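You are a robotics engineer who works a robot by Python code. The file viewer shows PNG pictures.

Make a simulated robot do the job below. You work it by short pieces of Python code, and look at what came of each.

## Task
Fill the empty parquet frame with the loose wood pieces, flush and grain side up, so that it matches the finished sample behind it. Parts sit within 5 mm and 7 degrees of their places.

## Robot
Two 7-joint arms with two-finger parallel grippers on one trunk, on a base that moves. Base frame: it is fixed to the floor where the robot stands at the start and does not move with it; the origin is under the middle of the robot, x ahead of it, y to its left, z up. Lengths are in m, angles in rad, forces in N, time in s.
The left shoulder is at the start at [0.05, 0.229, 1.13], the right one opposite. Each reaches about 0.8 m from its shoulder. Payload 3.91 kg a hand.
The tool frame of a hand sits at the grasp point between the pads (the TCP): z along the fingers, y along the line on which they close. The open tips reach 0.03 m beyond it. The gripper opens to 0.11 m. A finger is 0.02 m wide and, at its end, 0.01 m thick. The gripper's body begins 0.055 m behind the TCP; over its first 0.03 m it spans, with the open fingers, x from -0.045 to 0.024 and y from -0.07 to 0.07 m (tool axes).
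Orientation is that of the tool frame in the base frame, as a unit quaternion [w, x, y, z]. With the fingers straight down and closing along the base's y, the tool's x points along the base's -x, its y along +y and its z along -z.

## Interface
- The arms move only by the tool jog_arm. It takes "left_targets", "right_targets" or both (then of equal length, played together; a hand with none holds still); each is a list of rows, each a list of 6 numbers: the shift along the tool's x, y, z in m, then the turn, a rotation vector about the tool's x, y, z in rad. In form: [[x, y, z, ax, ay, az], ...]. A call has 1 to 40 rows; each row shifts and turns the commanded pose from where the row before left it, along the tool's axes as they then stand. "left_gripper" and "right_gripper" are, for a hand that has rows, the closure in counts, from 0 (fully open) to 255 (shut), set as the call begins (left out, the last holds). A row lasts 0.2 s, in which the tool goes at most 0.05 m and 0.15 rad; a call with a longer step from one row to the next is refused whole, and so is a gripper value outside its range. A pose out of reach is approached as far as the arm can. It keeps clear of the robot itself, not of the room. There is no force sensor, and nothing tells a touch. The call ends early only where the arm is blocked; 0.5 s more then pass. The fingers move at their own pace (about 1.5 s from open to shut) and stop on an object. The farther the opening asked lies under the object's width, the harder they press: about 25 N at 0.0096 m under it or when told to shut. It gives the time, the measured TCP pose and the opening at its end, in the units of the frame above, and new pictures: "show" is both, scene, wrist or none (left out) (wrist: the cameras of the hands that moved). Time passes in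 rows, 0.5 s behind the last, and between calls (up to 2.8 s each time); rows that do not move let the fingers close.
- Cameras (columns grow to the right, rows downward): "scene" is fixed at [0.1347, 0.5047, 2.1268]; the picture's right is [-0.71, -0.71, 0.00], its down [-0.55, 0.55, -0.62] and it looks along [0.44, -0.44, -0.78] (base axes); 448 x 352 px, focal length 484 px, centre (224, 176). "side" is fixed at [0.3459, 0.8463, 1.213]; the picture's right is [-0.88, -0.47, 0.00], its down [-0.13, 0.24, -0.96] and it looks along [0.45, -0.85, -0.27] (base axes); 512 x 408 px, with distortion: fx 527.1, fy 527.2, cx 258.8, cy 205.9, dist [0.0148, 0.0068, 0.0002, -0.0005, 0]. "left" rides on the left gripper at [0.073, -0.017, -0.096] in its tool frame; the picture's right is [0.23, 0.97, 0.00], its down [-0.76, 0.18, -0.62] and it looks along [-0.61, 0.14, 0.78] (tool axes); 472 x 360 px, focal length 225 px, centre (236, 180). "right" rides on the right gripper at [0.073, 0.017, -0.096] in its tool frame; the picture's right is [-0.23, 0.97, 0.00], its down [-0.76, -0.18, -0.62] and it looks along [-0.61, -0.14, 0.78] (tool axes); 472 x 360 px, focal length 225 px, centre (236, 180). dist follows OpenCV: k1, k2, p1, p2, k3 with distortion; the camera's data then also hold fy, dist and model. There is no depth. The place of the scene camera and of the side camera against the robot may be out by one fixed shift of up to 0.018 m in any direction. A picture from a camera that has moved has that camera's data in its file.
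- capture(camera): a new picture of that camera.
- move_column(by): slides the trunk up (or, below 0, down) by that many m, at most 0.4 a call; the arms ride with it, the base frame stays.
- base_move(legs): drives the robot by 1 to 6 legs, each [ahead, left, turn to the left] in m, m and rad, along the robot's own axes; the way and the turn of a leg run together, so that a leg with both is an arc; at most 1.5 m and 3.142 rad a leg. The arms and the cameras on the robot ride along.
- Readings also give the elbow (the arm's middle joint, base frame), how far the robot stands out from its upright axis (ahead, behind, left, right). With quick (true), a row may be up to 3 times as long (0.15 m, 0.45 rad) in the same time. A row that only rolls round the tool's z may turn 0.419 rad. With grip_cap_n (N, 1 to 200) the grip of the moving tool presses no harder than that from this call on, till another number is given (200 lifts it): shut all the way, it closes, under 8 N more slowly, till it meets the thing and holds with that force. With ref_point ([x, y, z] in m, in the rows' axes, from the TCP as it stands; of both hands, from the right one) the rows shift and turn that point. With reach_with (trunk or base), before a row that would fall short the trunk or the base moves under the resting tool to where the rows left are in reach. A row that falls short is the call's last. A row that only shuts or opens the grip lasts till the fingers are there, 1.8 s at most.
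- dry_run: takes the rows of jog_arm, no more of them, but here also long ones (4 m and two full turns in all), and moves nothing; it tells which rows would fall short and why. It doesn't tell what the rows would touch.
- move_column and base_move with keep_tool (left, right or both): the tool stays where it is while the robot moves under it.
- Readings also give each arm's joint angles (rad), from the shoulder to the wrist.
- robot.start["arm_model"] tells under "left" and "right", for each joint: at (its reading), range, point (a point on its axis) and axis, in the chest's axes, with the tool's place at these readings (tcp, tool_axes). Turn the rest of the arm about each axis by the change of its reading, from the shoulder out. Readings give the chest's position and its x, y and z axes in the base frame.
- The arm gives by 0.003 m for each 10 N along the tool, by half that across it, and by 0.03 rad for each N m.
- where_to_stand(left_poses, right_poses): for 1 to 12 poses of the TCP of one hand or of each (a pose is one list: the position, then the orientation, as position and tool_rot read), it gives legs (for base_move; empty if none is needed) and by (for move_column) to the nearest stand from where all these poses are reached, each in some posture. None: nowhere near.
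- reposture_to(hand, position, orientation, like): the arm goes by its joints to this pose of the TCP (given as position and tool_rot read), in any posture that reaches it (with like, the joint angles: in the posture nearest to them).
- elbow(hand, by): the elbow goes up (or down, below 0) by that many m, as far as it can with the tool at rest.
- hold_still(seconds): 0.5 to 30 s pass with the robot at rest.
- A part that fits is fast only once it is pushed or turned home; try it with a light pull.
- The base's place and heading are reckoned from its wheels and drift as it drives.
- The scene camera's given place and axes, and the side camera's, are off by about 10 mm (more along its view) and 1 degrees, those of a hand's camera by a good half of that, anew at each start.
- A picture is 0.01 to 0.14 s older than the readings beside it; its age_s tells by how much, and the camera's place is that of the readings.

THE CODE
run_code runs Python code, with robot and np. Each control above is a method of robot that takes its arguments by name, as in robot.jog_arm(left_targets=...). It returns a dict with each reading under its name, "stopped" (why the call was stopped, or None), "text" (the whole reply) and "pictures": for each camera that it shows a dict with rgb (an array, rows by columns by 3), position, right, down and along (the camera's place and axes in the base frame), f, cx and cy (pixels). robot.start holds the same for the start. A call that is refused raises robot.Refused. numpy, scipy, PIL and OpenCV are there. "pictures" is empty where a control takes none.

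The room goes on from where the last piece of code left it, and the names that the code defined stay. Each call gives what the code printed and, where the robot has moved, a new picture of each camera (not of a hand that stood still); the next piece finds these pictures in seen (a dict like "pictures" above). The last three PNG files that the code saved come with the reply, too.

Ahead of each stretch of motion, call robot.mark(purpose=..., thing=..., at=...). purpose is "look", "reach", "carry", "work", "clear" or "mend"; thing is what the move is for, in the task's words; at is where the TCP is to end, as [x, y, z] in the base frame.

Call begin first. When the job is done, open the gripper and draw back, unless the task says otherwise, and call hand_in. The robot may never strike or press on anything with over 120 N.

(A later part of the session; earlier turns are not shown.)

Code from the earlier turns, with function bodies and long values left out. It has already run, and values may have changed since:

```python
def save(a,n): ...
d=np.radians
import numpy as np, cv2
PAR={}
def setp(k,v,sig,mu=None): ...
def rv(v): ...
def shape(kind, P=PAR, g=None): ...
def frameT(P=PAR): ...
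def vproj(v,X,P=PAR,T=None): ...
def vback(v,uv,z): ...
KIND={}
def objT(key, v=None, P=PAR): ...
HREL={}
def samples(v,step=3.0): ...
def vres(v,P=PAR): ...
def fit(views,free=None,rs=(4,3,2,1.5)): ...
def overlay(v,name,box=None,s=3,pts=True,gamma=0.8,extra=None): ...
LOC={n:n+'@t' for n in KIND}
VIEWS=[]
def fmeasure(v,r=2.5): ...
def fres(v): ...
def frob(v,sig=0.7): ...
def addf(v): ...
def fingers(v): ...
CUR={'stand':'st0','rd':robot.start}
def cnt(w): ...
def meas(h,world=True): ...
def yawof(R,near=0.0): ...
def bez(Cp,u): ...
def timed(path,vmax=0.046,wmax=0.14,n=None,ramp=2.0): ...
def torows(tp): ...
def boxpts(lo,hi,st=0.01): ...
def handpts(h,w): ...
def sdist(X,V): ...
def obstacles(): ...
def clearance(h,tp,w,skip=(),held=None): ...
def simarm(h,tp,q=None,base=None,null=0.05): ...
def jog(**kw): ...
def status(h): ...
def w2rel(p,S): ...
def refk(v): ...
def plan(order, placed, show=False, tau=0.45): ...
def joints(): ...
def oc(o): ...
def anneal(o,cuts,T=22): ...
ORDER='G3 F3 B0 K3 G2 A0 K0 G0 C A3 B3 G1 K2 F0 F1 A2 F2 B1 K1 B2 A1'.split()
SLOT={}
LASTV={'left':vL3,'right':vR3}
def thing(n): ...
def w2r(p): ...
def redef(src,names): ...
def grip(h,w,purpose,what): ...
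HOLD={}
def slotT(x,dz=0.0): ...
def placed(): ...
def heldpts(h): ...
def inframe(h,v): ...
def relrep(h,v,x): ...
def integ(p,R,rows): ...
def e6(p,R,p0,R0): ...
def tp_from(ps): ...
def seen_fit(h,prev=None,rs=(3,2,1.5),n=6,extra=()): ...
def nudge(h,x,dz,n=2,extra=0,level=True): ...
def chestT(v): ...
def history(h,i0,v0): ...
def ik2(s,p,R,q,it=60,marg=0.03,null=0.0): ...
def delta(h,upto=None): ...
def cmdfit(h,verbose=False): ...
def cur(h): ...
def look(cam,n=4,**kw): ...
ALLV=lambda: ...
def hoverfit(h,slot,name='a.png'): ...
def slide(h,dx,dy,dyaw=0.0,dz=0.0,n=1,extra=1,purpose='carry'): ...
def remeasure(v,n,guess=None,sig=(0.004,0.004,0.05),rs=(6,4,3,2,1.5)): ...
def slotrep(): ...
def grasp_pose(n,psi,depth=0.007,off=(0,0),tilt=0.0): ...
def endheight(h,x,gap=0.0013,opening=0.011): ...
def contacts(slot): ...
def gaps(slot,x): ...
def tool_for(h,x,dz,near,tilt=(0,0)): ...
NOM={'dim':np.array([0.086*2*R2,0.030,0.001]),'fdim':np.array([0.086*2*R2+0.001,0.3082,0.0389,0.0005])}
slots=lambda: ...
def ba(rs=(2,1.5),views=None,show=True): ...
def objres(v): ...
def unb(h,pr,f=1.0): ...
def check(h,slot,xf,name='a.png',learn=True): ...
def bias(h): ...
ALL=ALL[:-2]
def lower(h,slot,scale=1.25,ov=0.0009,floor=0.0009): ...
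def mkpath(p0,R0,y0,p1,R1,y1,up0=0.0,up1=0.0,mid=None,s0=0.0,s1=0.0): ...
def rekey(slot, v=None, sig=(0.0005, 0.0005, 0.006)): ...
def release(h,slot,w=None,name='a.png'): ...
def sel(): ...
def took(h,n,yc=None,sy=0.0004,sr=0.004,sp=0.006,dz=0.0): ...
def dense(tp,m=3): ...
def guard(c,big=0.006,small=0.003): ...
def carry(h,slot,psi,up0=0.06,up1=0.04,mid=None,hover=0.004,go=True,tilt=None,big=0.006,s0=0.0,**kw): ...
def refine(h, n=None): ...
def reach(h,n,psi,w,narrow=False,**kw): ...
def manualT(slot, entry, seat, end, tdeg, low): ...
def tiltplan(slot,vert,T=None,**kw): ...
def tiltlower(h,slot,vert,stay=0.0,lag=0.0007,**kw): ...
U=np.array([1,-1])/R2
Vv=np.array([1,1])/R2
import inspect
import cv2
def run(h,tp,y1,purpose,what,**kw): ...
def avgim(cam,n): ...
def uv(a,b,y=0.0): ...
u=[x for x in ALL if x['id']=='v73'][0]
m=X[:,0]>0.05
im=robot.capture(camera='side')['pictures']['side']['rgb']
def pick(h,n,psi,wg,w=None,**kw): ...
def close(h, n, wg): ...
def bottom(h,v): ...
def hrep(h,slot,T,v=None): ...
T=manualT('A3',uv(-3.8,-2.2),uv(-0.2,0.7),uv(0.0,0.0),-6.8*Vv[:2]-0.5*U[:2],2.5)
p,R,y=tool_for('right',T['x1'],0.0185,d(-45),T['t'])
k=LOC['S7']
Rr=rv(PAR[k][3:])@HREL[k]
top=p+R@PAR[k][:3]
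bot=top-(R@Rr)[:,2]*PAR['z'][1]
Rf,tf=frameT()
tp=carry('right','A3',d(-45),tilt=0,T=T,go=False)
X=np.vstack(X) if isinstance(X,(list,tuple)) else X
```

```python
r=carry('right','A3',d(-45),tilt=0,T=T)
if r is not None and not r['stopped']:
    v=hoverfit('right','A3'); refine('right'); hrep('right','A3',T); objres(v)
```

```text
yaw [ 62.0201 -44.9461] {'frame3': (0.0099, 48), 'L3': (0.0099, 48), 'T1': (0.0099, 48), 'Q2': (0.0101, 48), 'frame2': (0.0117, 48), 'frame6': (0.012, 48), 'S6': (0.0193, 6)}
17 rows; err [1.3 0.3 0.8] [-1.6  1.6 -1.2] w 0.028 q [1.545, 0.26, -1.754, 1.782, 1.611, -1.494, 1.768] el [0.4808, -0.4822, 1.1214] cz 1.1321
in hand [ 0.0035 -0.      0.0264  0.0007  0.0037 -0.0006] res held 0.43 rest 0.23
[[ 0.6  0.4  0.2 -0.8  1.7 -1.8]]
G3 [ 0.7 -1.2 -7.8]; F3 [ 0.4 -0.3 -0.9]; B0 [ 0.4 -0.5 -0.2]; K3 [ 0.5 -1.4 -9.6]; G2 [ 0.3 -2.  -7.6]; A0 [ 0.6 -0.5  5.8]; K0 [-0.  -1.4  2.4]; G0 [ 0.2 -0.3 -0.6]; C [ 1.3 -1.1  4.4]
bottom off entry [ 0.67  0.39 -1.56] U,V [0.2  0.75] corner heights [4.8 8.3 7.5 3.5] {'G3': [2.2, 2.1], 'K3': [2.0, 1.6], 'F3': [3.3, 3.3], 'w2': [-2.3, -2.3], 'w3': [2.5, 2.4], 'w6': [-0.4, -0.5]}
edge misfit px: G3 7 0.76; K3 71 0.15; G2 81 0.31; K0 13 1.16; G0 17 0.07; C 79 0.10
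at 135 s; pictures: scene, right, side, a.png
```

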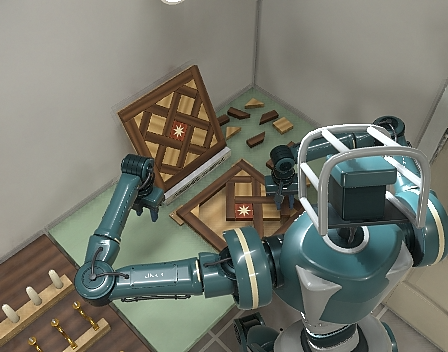

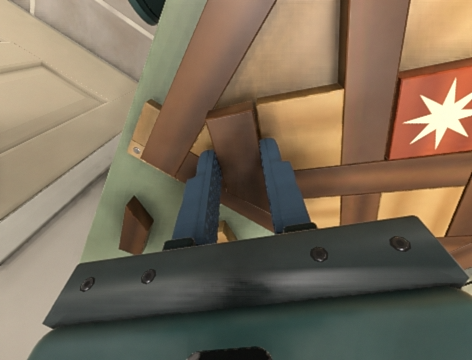

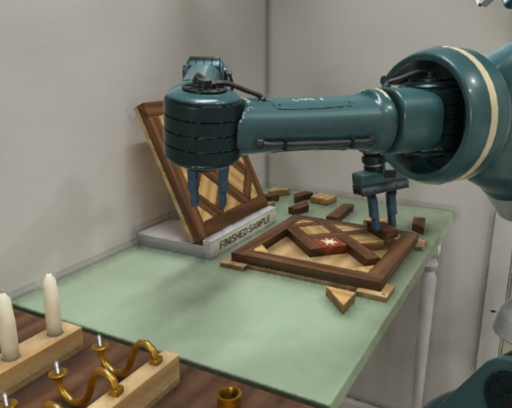

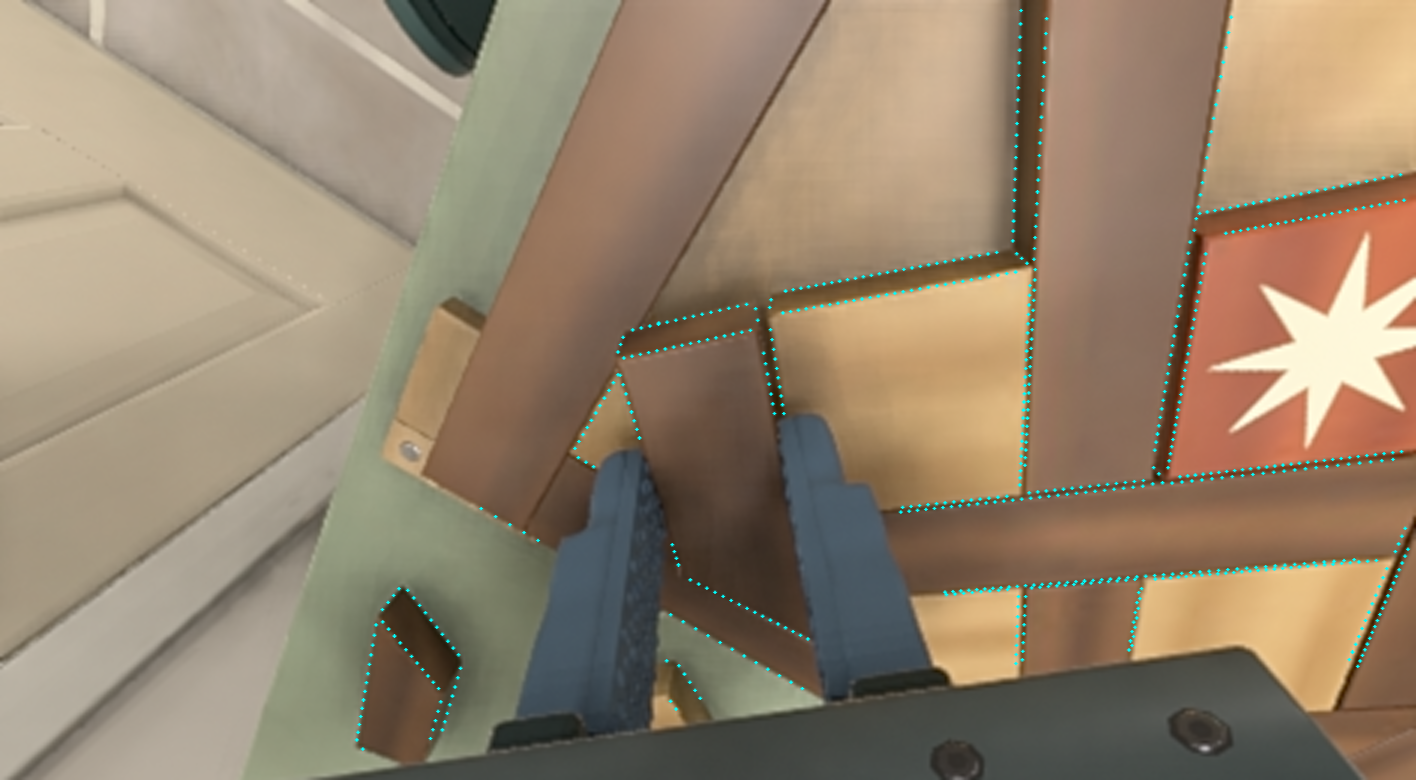

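```python
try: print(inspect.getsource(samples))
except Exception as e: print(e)
v=ALL[-1]; Rf,tf=frameT(); hi=PAR['fdim'][0]/2; ho=PAR['fdim'][1]/2; top=PAR['z'].sum()
im=cv2.resize(np.clip(v['rgb'][:200,120:300],0,255).astype(np.uint8),None,fx=6,fy=6,interpolation=cv2.INTER_CUBIC)
for xx in(-hi,-ho):
    P=np.array([[xx,y,0] for y in np.arange(-0.15,0.05,0.004)])@Rf.T+[tf[0],tf[1],top]
    q=vproj(v,P); q=q[0] if isinstance(q,tuple) else q
    for a in q: cv2.circle(im,(int((a[0]-120+0.5)*6),int((a[1]+0.5)*6)),1,(0,255,255),-1)
save(im,'a.png')
```

```text
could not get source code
at 135 s; pictures: a.png
```

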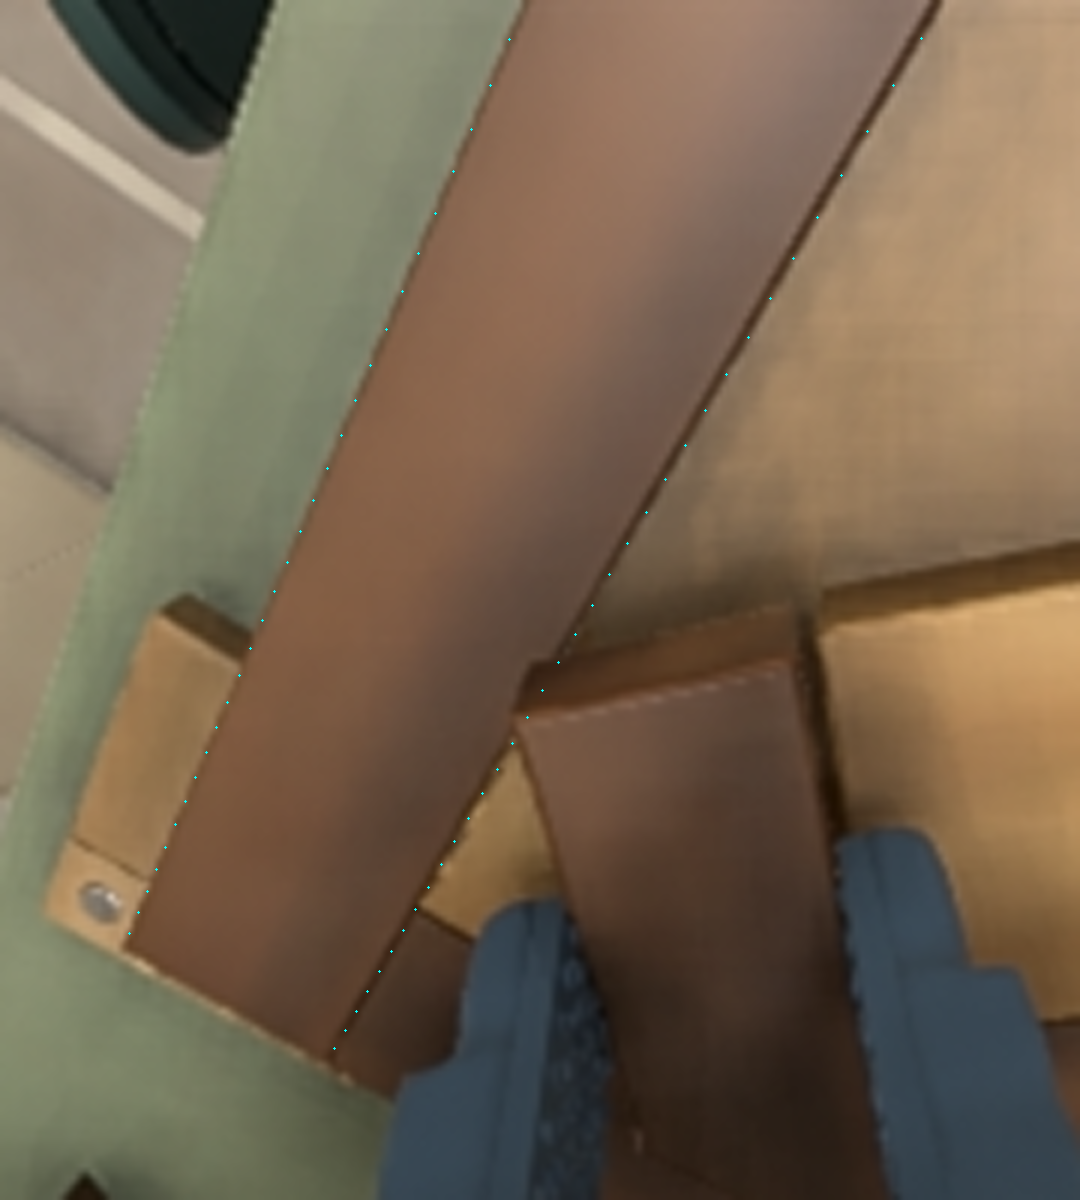

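```python
T=manualT('A3',uv(-3.8,-2.5),uv(-0.3,0.4),uv(0.0,-0.2),-6.8*Vv[:2]-0.5*U[:2],2.5)
xf=tiltlower('right','A3',0,T=T); e=check('right','A3',xf)
```

```text
corner heights [-1.8  1.7  1.2 -2.5]
   x1 {'G3': [3.3, 3.0], 'K3': [3.1, 2.6], 'F3': [4.3, 4.3], 'w2': [-3.2, -3.2], 'w3': [1.9, 1.9], 'w6': [-1.5, -1.5]}
   x2 {'G3': [0.4, 0.1], 'K3': [0.2, -0.3], 'F3': [1.4, 1.4], 'w2': [1.3, 1.3], 'w3': [1.5, 1.5], 'w6': [1.4, 1.4]}
   xf {'G3': [1.0, 0.7], 'K3': [0.8, 0.3], 'F3': [2.0, 2.0], 'w2': [1.1, 1.1], 'w3': [0.9, 0.9], 'w6': [0.8, 0.8]}
end height 0.0076
10 rows; err [-0.1 -0.8  0.8] [ 0.1  2.  -1.7] w 0.028 q [1.499, 0.347, -1.754, 1.855, 1.513, -1.377, 1.759] el [0.4606, -0.4985, 1.1076] cz 1.1321
res held 0.32 rest 0.38
piece off target mm/mrad [ 0.08 -0.93 -0.26] above floor 7.45 tilt [-0.  -0.1]
[[ 0.1 -0.8 -0.   0.1  0.  -0.3]]
{'G3': [1.6, 1.4], 'K3': [1.4, 0.9], 'F3': [2.6, 2.6], 'w2': [1.1, 1.1], 'w3': [-0.1, -0.1], 'w6': [0.2, 0.2]}
at 137 s; pictures: scene, right, side, a.png
```

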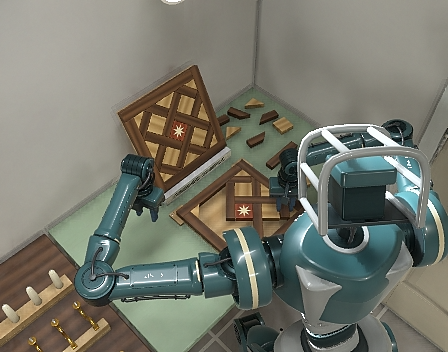

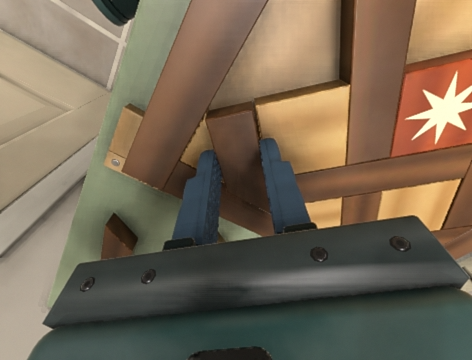

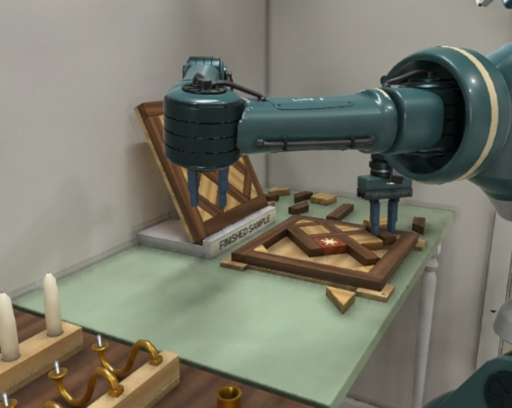

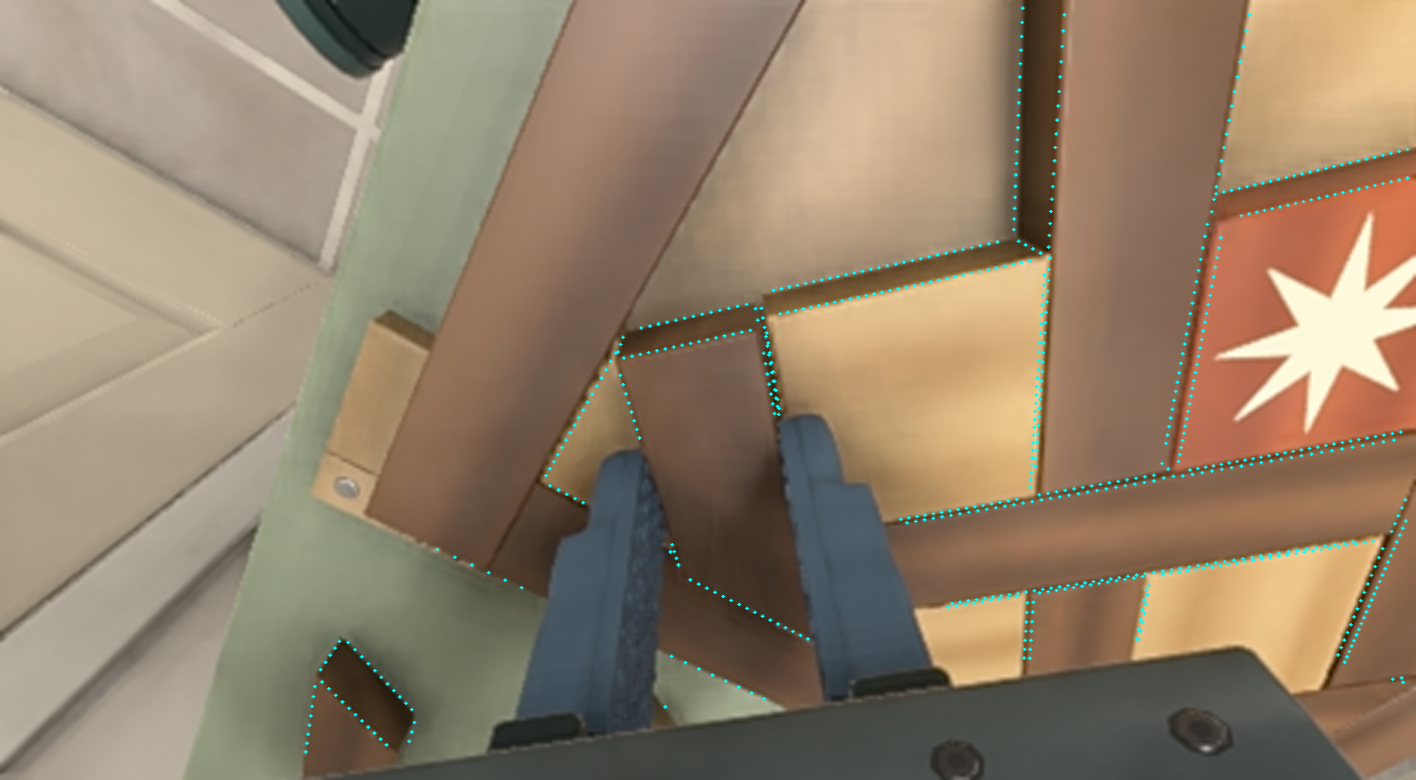

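```python
def newkeys(names,sig=(0.001,0.001,0.008)):
    ks=[]
    for s in names:
        n=SLOT[s]; k=n+'@f%dm%d'%(len(VIEWS),len(PAR)); setp(k,PAR[LOC[n]],sig); LOC[n]=k; ks.append(k)
    return ks
def release2(h,slot,also=(),w=None):
    n=HOLD[h]; a,dz,tl=inframe(h,LASTV[h])
    grip(h,w or CUR['rd'][h+'_width']+0.010,'clear',thing(n))
    nb=[o for o in sorted({c['o'] for c in contacts(slot)}|set(also)) if o in SLOT]; ks=newkeys(nb,(0.0008,0.0008,0.007))
    k=n+'@f'+str(len(VIEWS)); setp(k,a,[0.0007,0.0007,0.008]); LOC[n]=k; SLOT[slot]=n; HOLD[h]=None
    v=look(h,8); C=fit([v],free=lambda q:q in[v['id'],k]+ks,rs=(3,2.5,2,1.5)); ALL.append(v)
    print(slot,'moved on release',np.round((PAR[k]-a)*1000,2)); objres(v); slotrep()
    save(np.vstack([overlay(v,None,(0,0,472,240),3),overlay(v,None,(0,0,472,240),3,pts=False,gamma=0.65)]),'a.png')
    return v
v=release2('right','A3',also=('G2','C'))
```

```text
t 137.6 w 0.0382 [0.631, -0.2559, 0.8622]
A3 moved on release [-0.42 -0.14 -0.29]
edge misfit px: G3 9 0.70; K3 82 0.25; G2 51 0.42; K0 13 0.20; G0 16 0.54; C 46 0.06; A3 30 0.27
G3 [ 1.1 -0.9 -7.4]; F3 [ 0.4 -0.2 -0.9]; B0 [ 0.4 -0.5 -0.2]; K3 [ 1.7 -0.6 -4.4]; G2 [ 1.2 -1.2  0.2]; A0 [ 0.6 -0.5  5.8]; K0 [-0.  -1.4  2.4]; G0 [ 0.2 -0.3 -0.6]; C [ 1.5 -1.4  4.1]; A3 [-0.5 -1.2 -0.5]
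at 138 s; pictures: scene, right, side, a.png
```

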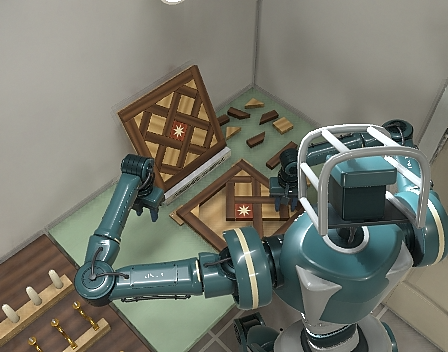

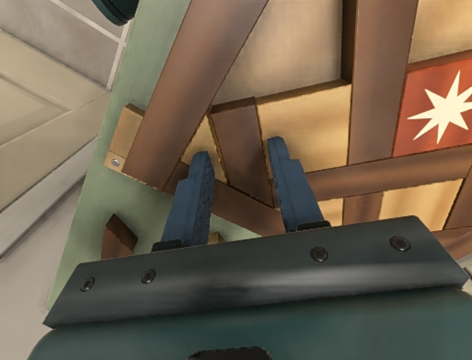

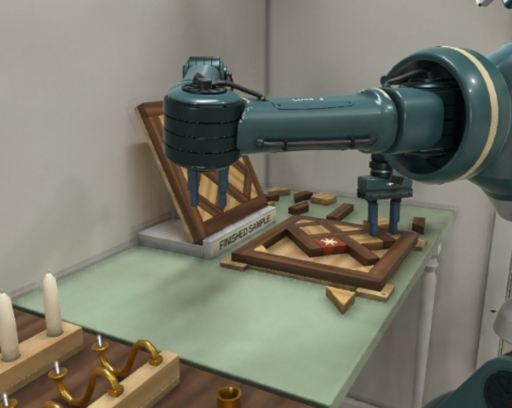

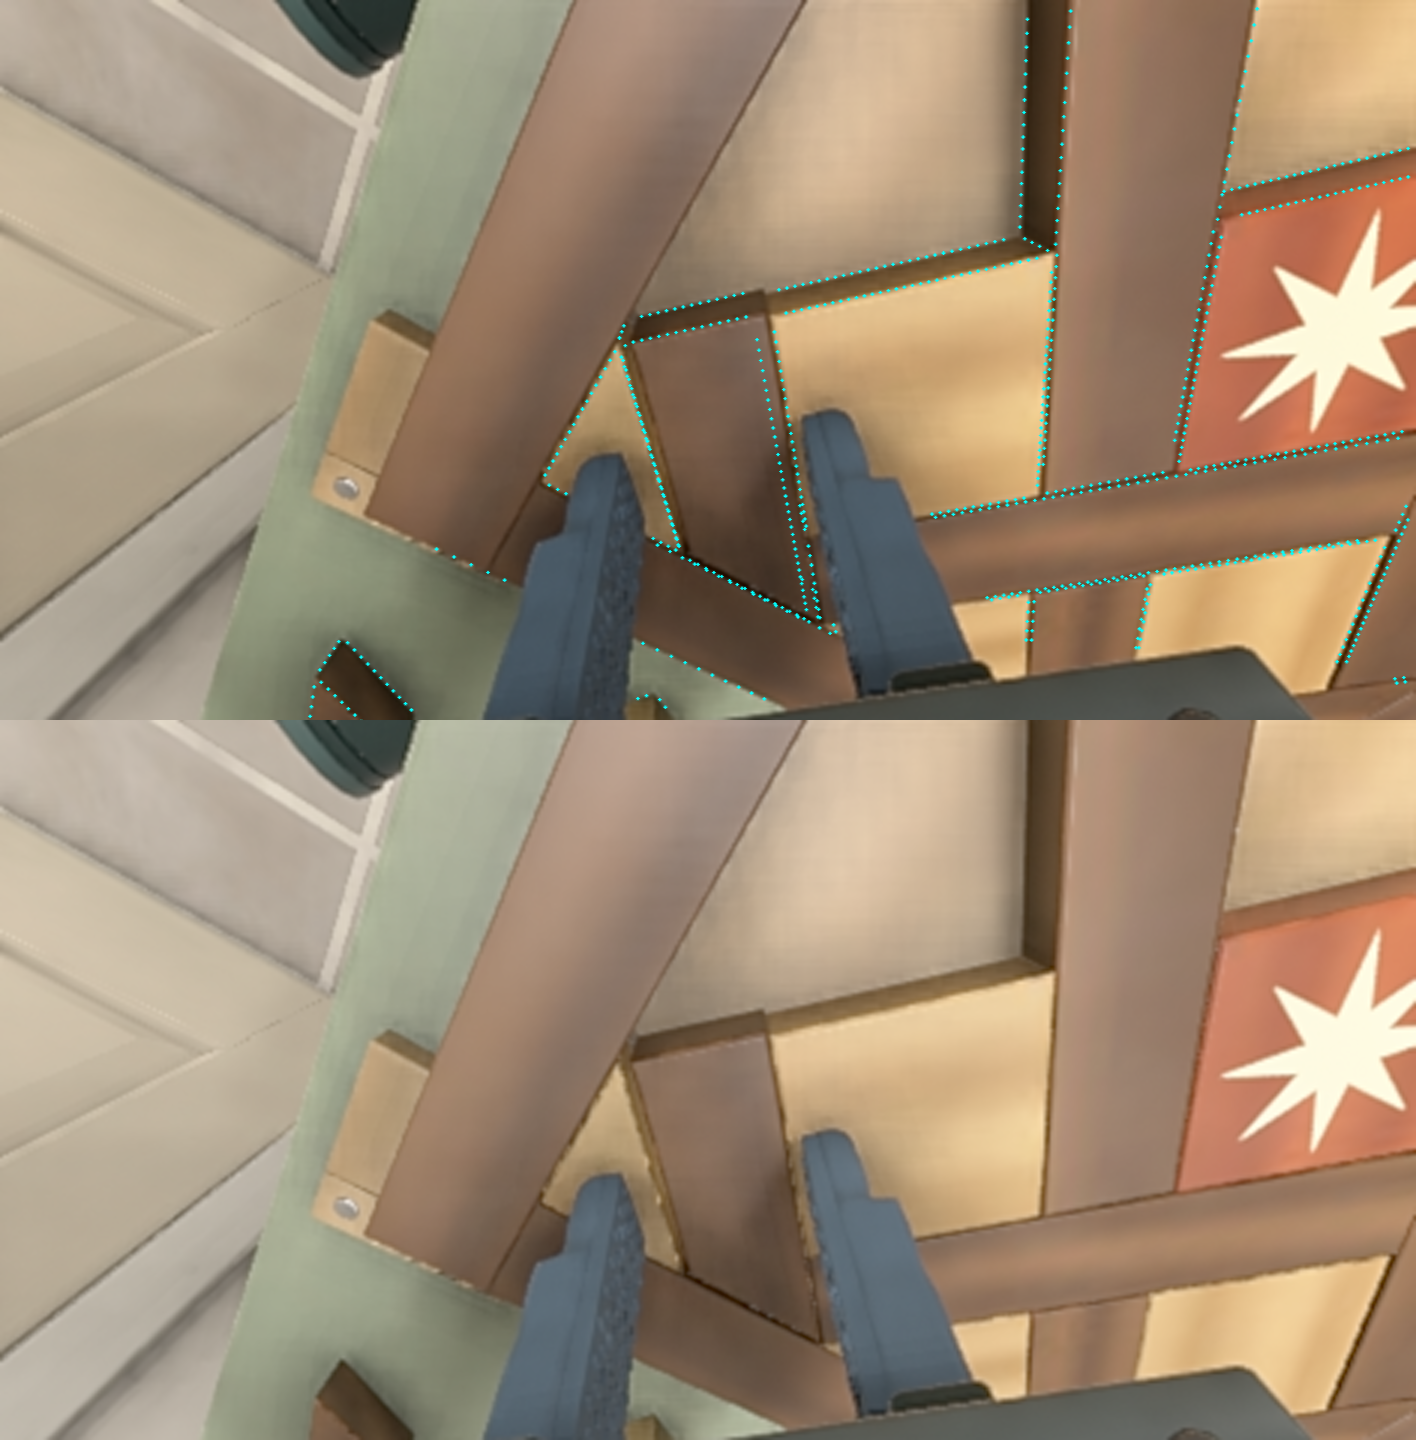

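```python
remeasure(v,'S7',guess=[0.0013,0.0014,0],sig=(0.001,0.001,0.01),rs=(2,1.5)); objres(v); slotrep()
out,_=plan(ORDER,placed(),'B3'); print({k:round(float(out[k][2]),2) for k in out}); xi,xf,cl=out['B3']; print(gaps('B3',xi),gaps('B3',xf))
overlay(v,'a.png',(150,60,330,230),6)
tp=reach('right','S6',d(-81),None,off=(-0.004,0),go=False); print(np.round(tp[0],3))
```

```text
S7 moved [ 2.04  2.02 -3.65] +- [0.18 0.19 6.69]
edge misfit px: G3 6 0.85; K3 66 0.24; G2 51 0.41; K0 13 0.20; G0 16 0.54; C 46 0.06; A3 54 0.31
G3 [ 1.1 -0.9 -7.4]; F3 [ 0.4 -0.2 -0.9]; B0 [ 0.4 -0.5 -0.2]; K3 [ 1.7 -0.6 -4.4]; G2 [ 1.2 -1.2  0.2]; A0 [ 0.6 -0.5  5.8]; K0 [-0.  -1.4  2.4]; G0 [ 0.2 -0.3 -0.6]; C [ 1.5 -1.4  4.1]; A3 [ 1.6  0.8 -4.2]
B3 end [ 1.01 -1.07 -0.17] slide [ 0.91 -0.76 -0.16] clear 1.08
{'B3': 1.08, 'G1': 1.18, 'K2': 2.18, 'F0': 1.84, 'F1': 1.99, 'A2': 1.59, 'F2': 1.31, 'B1': 1.35, 'K1': 1.39, 'B2': 1.39, 'A1': 1.21}
{'G2': [1.1, 1.2], 'K3': [2.4, 2.2], 'A3': [1.3, 1.2], 'w2': [1.1, 1.1], 'w6': [1.5, 1.5]} {'G2': [1.0, 1.1], 'K3': [1.1, 1.1], 'A3': [0.2, 0.2], 'w2': [2.0, 1.8], 'w6': [1.6, 1.6]}
yaw [-44.9461 -80.8157] {'S6': (0.0045, 17)}
[[ 0.631 -0.254  0.862]
 [ 0.631 -0.254  0.87 ]
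 [ 0.629 -0.263  0.893]
 [ 0.622 -0.295  0.9  ]
 [ 0.615 -0.329  0.899]
 [ 0.607 -0.363  0.895]
 [ 0.6   -0.396  0.889]
 [ 0.593 -0.427  0.875]
 [ 0.591 -0.437  0.853]
 [ 0.591 -0.437  0.844]]
at 138 s; pictures: a.png
```

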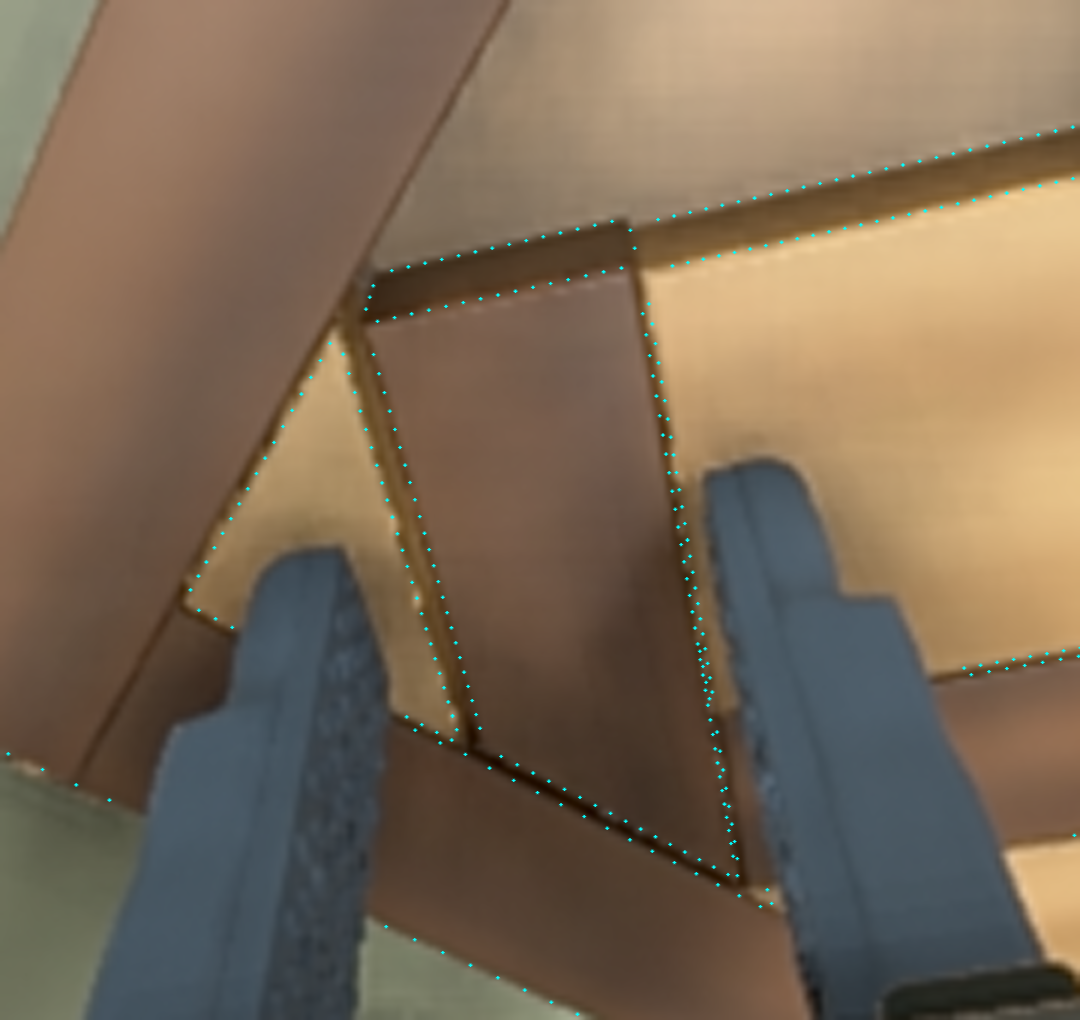

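```python
v=pick('right','S6',d(-81),0.020,w=0.046,off=(-0.004,0))
if v is not None:
    for kw in(dict(vert=3,walls=('A3','w2'),entry=(2.3,2.6),over=(0.0,-1.2),low=2.0),dict(vert=0,walls=('K3','G2'),entry=(2.3,2.4),over=(-0.8,-0.6),low=1.8)):
        tiltplan('B3',**kw)
```

```text
yaw [-44.9461 -80.8157] {'S6': (0.0084, 17)}
9 rows; err [-1.4 -0.5 -1. ] [-1.8  4.1 -2.6] w 0.0462 q [1.499, 0.824, -1.799, 1.883, 1.438, -1.325, 1.95] el [0.3334, -0.5706, 1.1118] cz 1.1304
off grasp (tool axes) [-1.  0. -0.] [ 3.4 -0.2  2.3] res 0.22
piece refit [-0.6 -0.4 -0.6]
t 140.9 w 0.0285 [0.5908, -0.4393, 0.8444]
in hand [-0.0037 -0.      0.0261 -0.0016  0.0066 -0.0023] from [-0.0033 -0.      0.0262] +- [0.0002 0.0001 0.0003 0.0038 0.0048 0.003 ]
res 0.17
B3 tilt deg [1.4 1.4] corner heights [ 1.  1. -1. -2.] entry [1.8 2.6] seat [ 0.4 -2. ] end [ 1.  -1.1 -4.3]
  gaps entry {'G2': [-2.2, -2.1], 'K3': [3.2, 3.2], 'A3': [2.3, 2.3], 'w2': [2.8, 2.6], 'w6': [4.8, 4.8]}
  gaps seat {'G2': [2.1, 2.2], 'K3': [0.9, 0.9], 'A3': [-0.0, 0.0], 'w2': [1.4, 1.2], 'w6': [0.5, 0.5]}
  gaps end {'G2': [1.0, 1.1], 'K3': [1.1, 1.1], 'A3': [0.2, 0.2], 'w2': [2.0, 1.8], 'w6': [1.6, 1.6]}
B3 tilt deg [-2.5 -0.8] corner heights [-1.8 -1.2  1.   1.5] entry [-1.4 -0.6] seat [ 0.9 -0.4] end [ 1.  -1.1 -4.3]
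  gaps entry {'G2': [2.4, 2.5], 'K3': [3.2, 3.2], 'A3': [2.3, 2.3], 'w2': [-0.5, -0.7], 'w6': [0.2, 0.2]}
  gaps seat {'G2': [0.6, 0.7], 'K3': [1.7, 1.7], 'A3': [0.8, 0.8], 'w2': [1.8, 1.7], 'w6': [2.0, 2.0]}
  gaps end {'G2': [1.0, 1.1], 'K3': [1.1, 1.1], 'A3': [0.2, 0.2], 'w2': [2.0, 1.8], 'w6': [1.6, 1.6]}
at 141 s; pictures: scene, right, side, b.png
```

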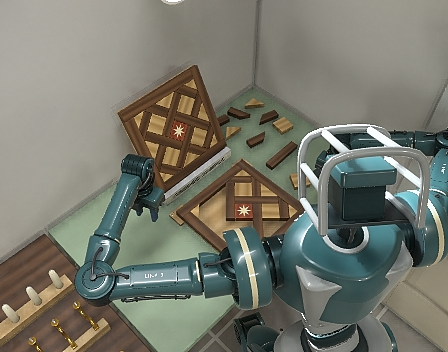

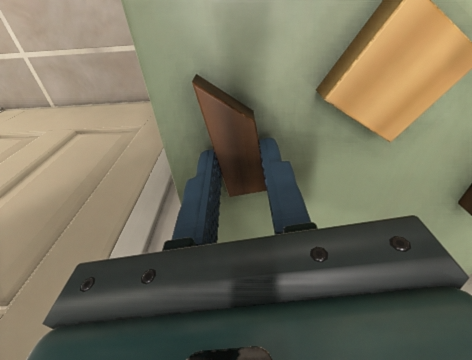

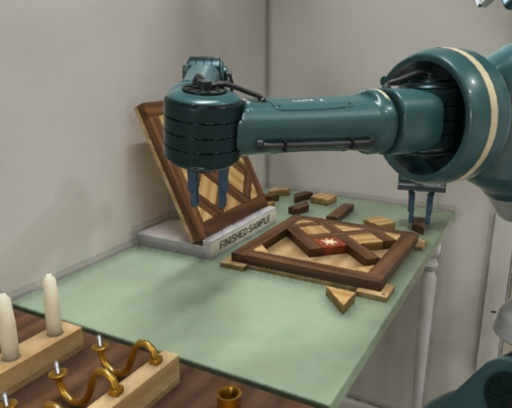

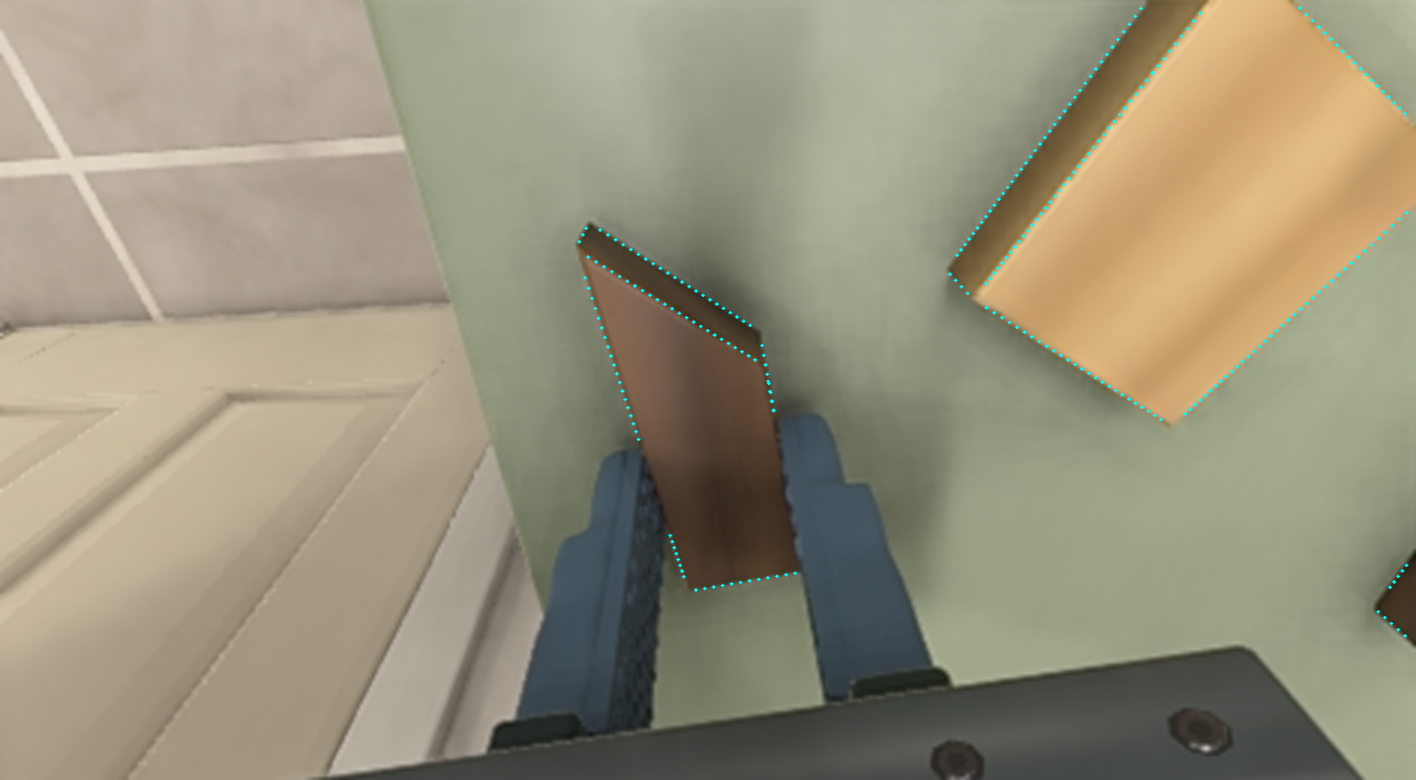

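```python
T=manualT('B3',uv(-0.8,3.1,-4),uv(1.9,-1.3,-4),uv(1.7,-0.3,-4),2.3*Vv[:2],2.2)
r=carry('right','B3',d(45),tilt=0,T=T)
if r is not None and not r['stopped']:
    v=hoverfit('right','B3'); refine('right'); hrep('right','B3',T); objres(v)
```

```text
corner heights [ 1.2  1.2 -1.  -2.2]
   x1 {'G2': [-2.2, -2.0], 'K3': [3.4, 3.4], 'A3': [2.5, 2.5], 'w2': [2.6, 2.4], 'w6': [4.7, 4.7]}
   x2 {'G2': [2.2, 2.4], 'K3': [0.7, 0.7], 'A3': [-0.2, -0.2], 'w2': [1.4, 1.2], 'w6': [0.3, 0.3]}
   xf {'G2': [1.2, 1.4], 'K3': [0.9, 0.9], 'A3': [0.0, -0.0], 'w2': [2.0, 1.8], 'w6': [1.3, 1.3]}
yaw [-80.8157  44.5601] {'frame2': (0.01, 54), 'frame6': (0.01, 54), 'S7': (0.01, 54), 'Q2': (0.0107, 54), 'L2': (0.0128, 54)}
19 rows; err [1.4 1.8 0.3] [0.3 3.7 2.1] w 0.0285 q [1.543, 0.19, -1.758, 1.92, 1.459, -1.358, 0.424] el [0.494, -0.4644, 1.1226] cz 1.1326
in hand [-0.0036 -0.0001  0.0261 -0.0018  0.0061 -0.0012] res held 0.31 rest 0.35
[[ 0.7  0.6 -0.5  1.4  1.8 -3.5]]
G3 [ 1.  -0.8 -7.8]; F3 [ 0.5 -0.4 -0.7]; B0 [ 0.4 -0.5 -0.1]; K3 [ 1.6 -0.7 -2.7]; G2 [ 1.  -1.2  4.4]; A0 [ 0.6 -0.5  5. ]; K0 [-0.  -1.4  2.7]; G0 [ 0.2 -0.4 -2.6]; C [ 1.3 -1.4  5.3]; A3 [ 1.6  0.8 -9. ]
bottom off entry [ 0.86  0.73 -5.46] U,V [0.1  1.12] corner heights [6.4 6.5 4.2 3. ] {'G2': [-3.6, -3.2], 'K3': [3.1, 3.5], 'A3': [2.7, 2.7], 'w2': [3.4, 3.0], 'w6': [5.8, 5.8]}
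edge misfit px: G2 33 0.18; C 17 0.28; A3 42 0.23
at 145 s; pictures: scene, right, side, a.png
```

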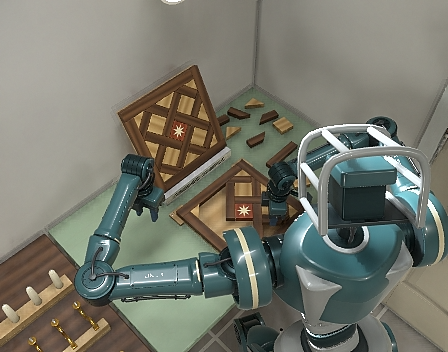

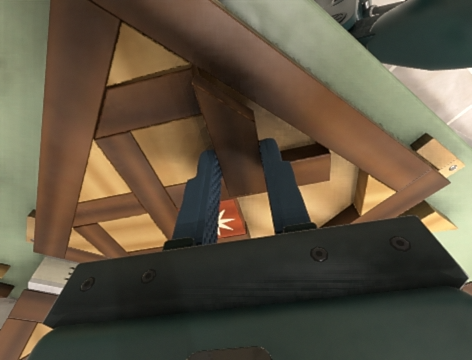

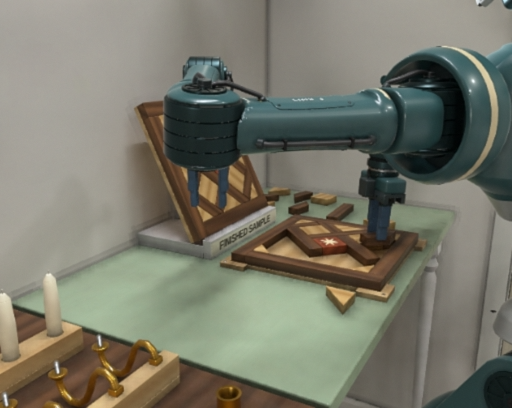

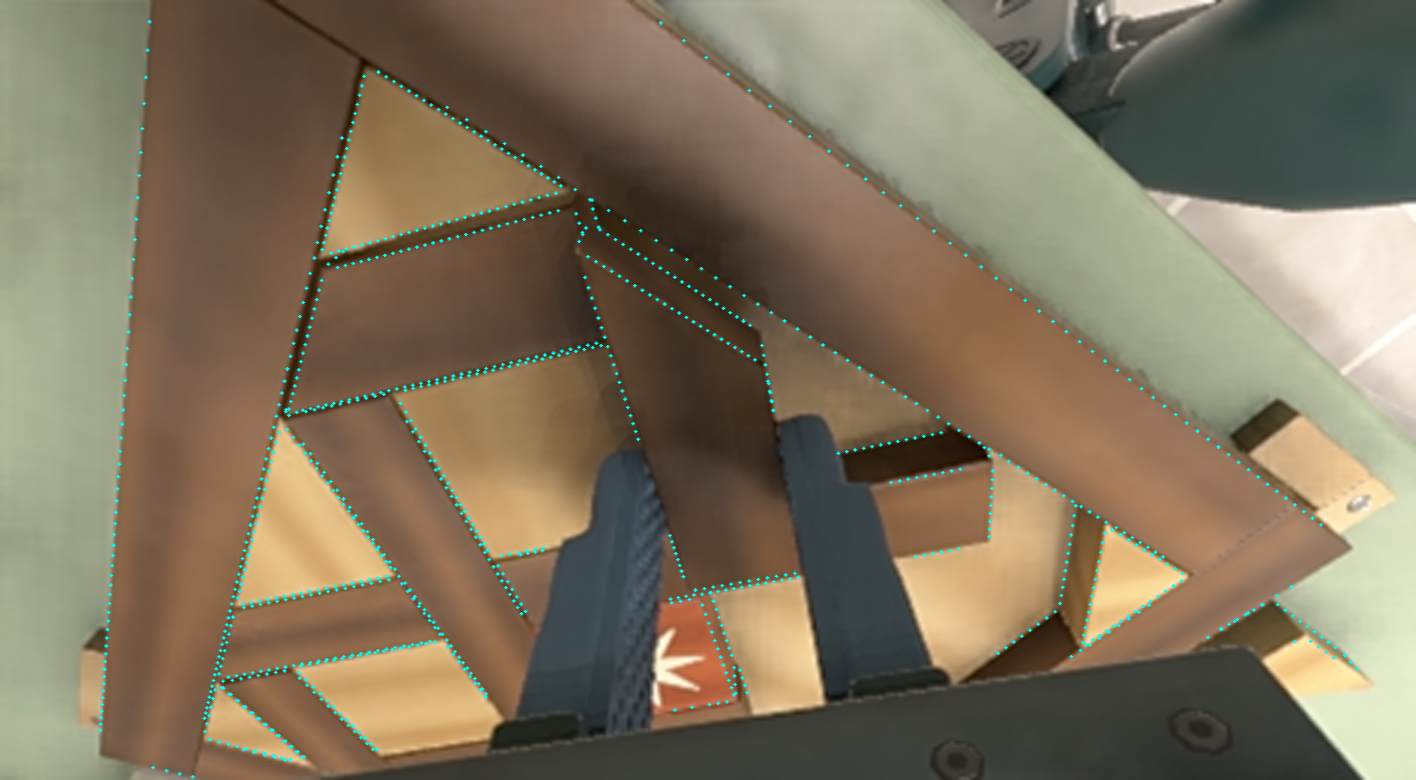

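```python
T=manualT('B3',uv(-0.8,2.9,-2),uv(1.7,-1.3,-2),uv(1.6,-0.4,-2),2.3*Vv[:2],2.2)
xf=tiltlower('right','B3',0,lag=0.0003,T=T); e=check('right','B3',xf)
```

```text
corner heights [ 1.2  1.2 -1.  -2.2]
   x1 {'G2': [-2.1, -2.0], 'K3': [3.4, 3.4], 'A3': [2.5, 2.3], 'w2': [2.5, 2.4], 'w6': [4.6, 4.6]}
   x2 {'G2': [2.1, 2.2], 'K3': [0.9, 0.9], 'A3': [0.0, -0.2], 'w2': [1.3, 1.2], 'w6': [0.4, 0.4]}
   xf {'G2': [1.2, 1.3], 'K3': [1.0, 1.0], 'A3': [0.1, -0.1], 'w2': [1.8, 1.7], 'w6': [1.3, 1.3]}
end height 0.0070
10 rows; err [-0.6  1.2 -0.5] [ 2.2 -1.4 -1.1] w 0.0285 q [1.531, 0.173, -1.801, 1.888, 1.454, -1.349, 0.41] el [0.4983, -0.4601, 1.1137] cz 1.1331
res held 0.42 rest 0.29
piece off target mm/mrad [-0.28 -0.13 -0.09] above floor 7.41 tilt [ 0.2 -2.5]
[[-0.2 -0.2 -0.1  2.4  0.2 -0.2]]
{'G2': [1.4, 1.6], 'K3': [1.1, 1.1], 'A3': [0.2, 0.1], 'w2': [1.5, 1.5], 'w6': [1.0, 1.0]}
at 147 s; pictures: scene, right, side, a.png
```

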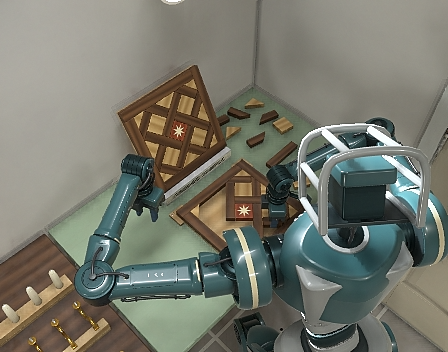

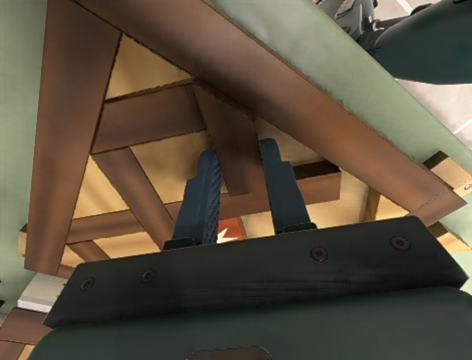

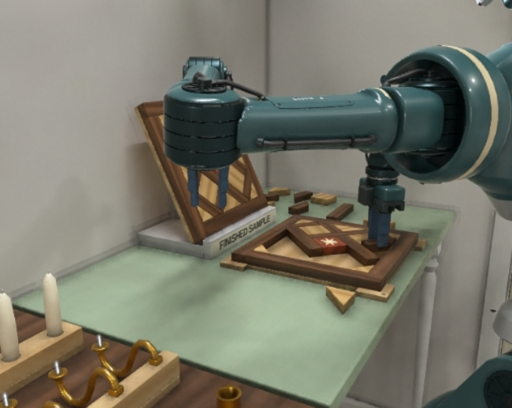

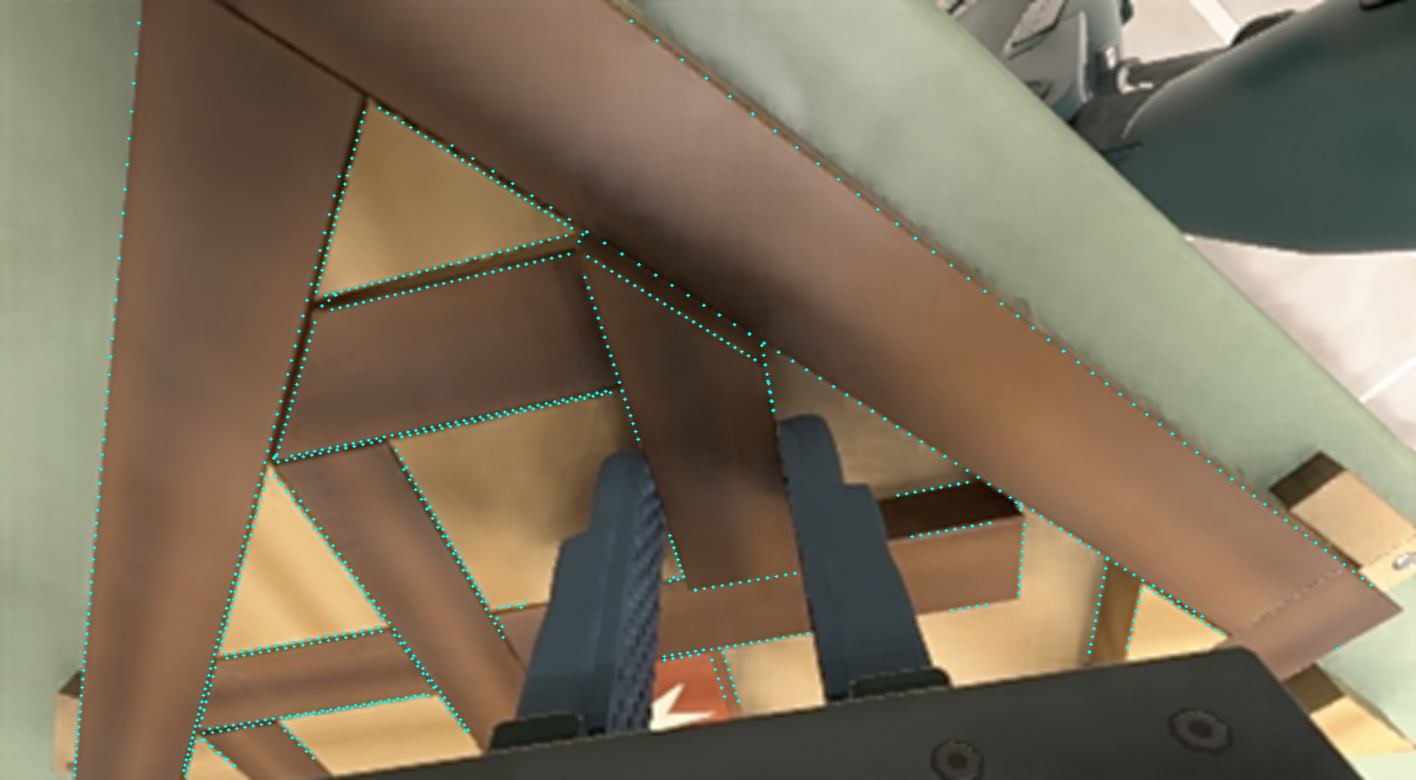

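```python
v=release2('right','B3')
```

```text
t 148.0 w 0.0382 [0.6262, -0.1932, 0.86]
B3 moved on release [-0.65  0.8   8.56]
edge misfit px: K3 20 0.37; G2 38 0.13; C 10 0.13; A3 49 0.14; B3 55 0.40
G3 [ 1.  -0.8 -7.8]; F3 [ 0.5 -0.4 -0.7]; B0 [ 0.4 -0.5 -0.1]; K3 [ 1.6 -0.6 -2. ]; G2 [ 1.1 -1.2  8.3]; A0 [ 0.6 -0.5  5. ]; K0 [-0.  -1.4  2.7]; G0 [ 0.2 -0.4 -2.6]; C [ 1.3 -1.4  5.3]; A3 [ 1.7  0.4 -9.6]; B3 [-0.1 -0.7  6.5]
at 148 s; pictures: scene, right, side, a.png
```

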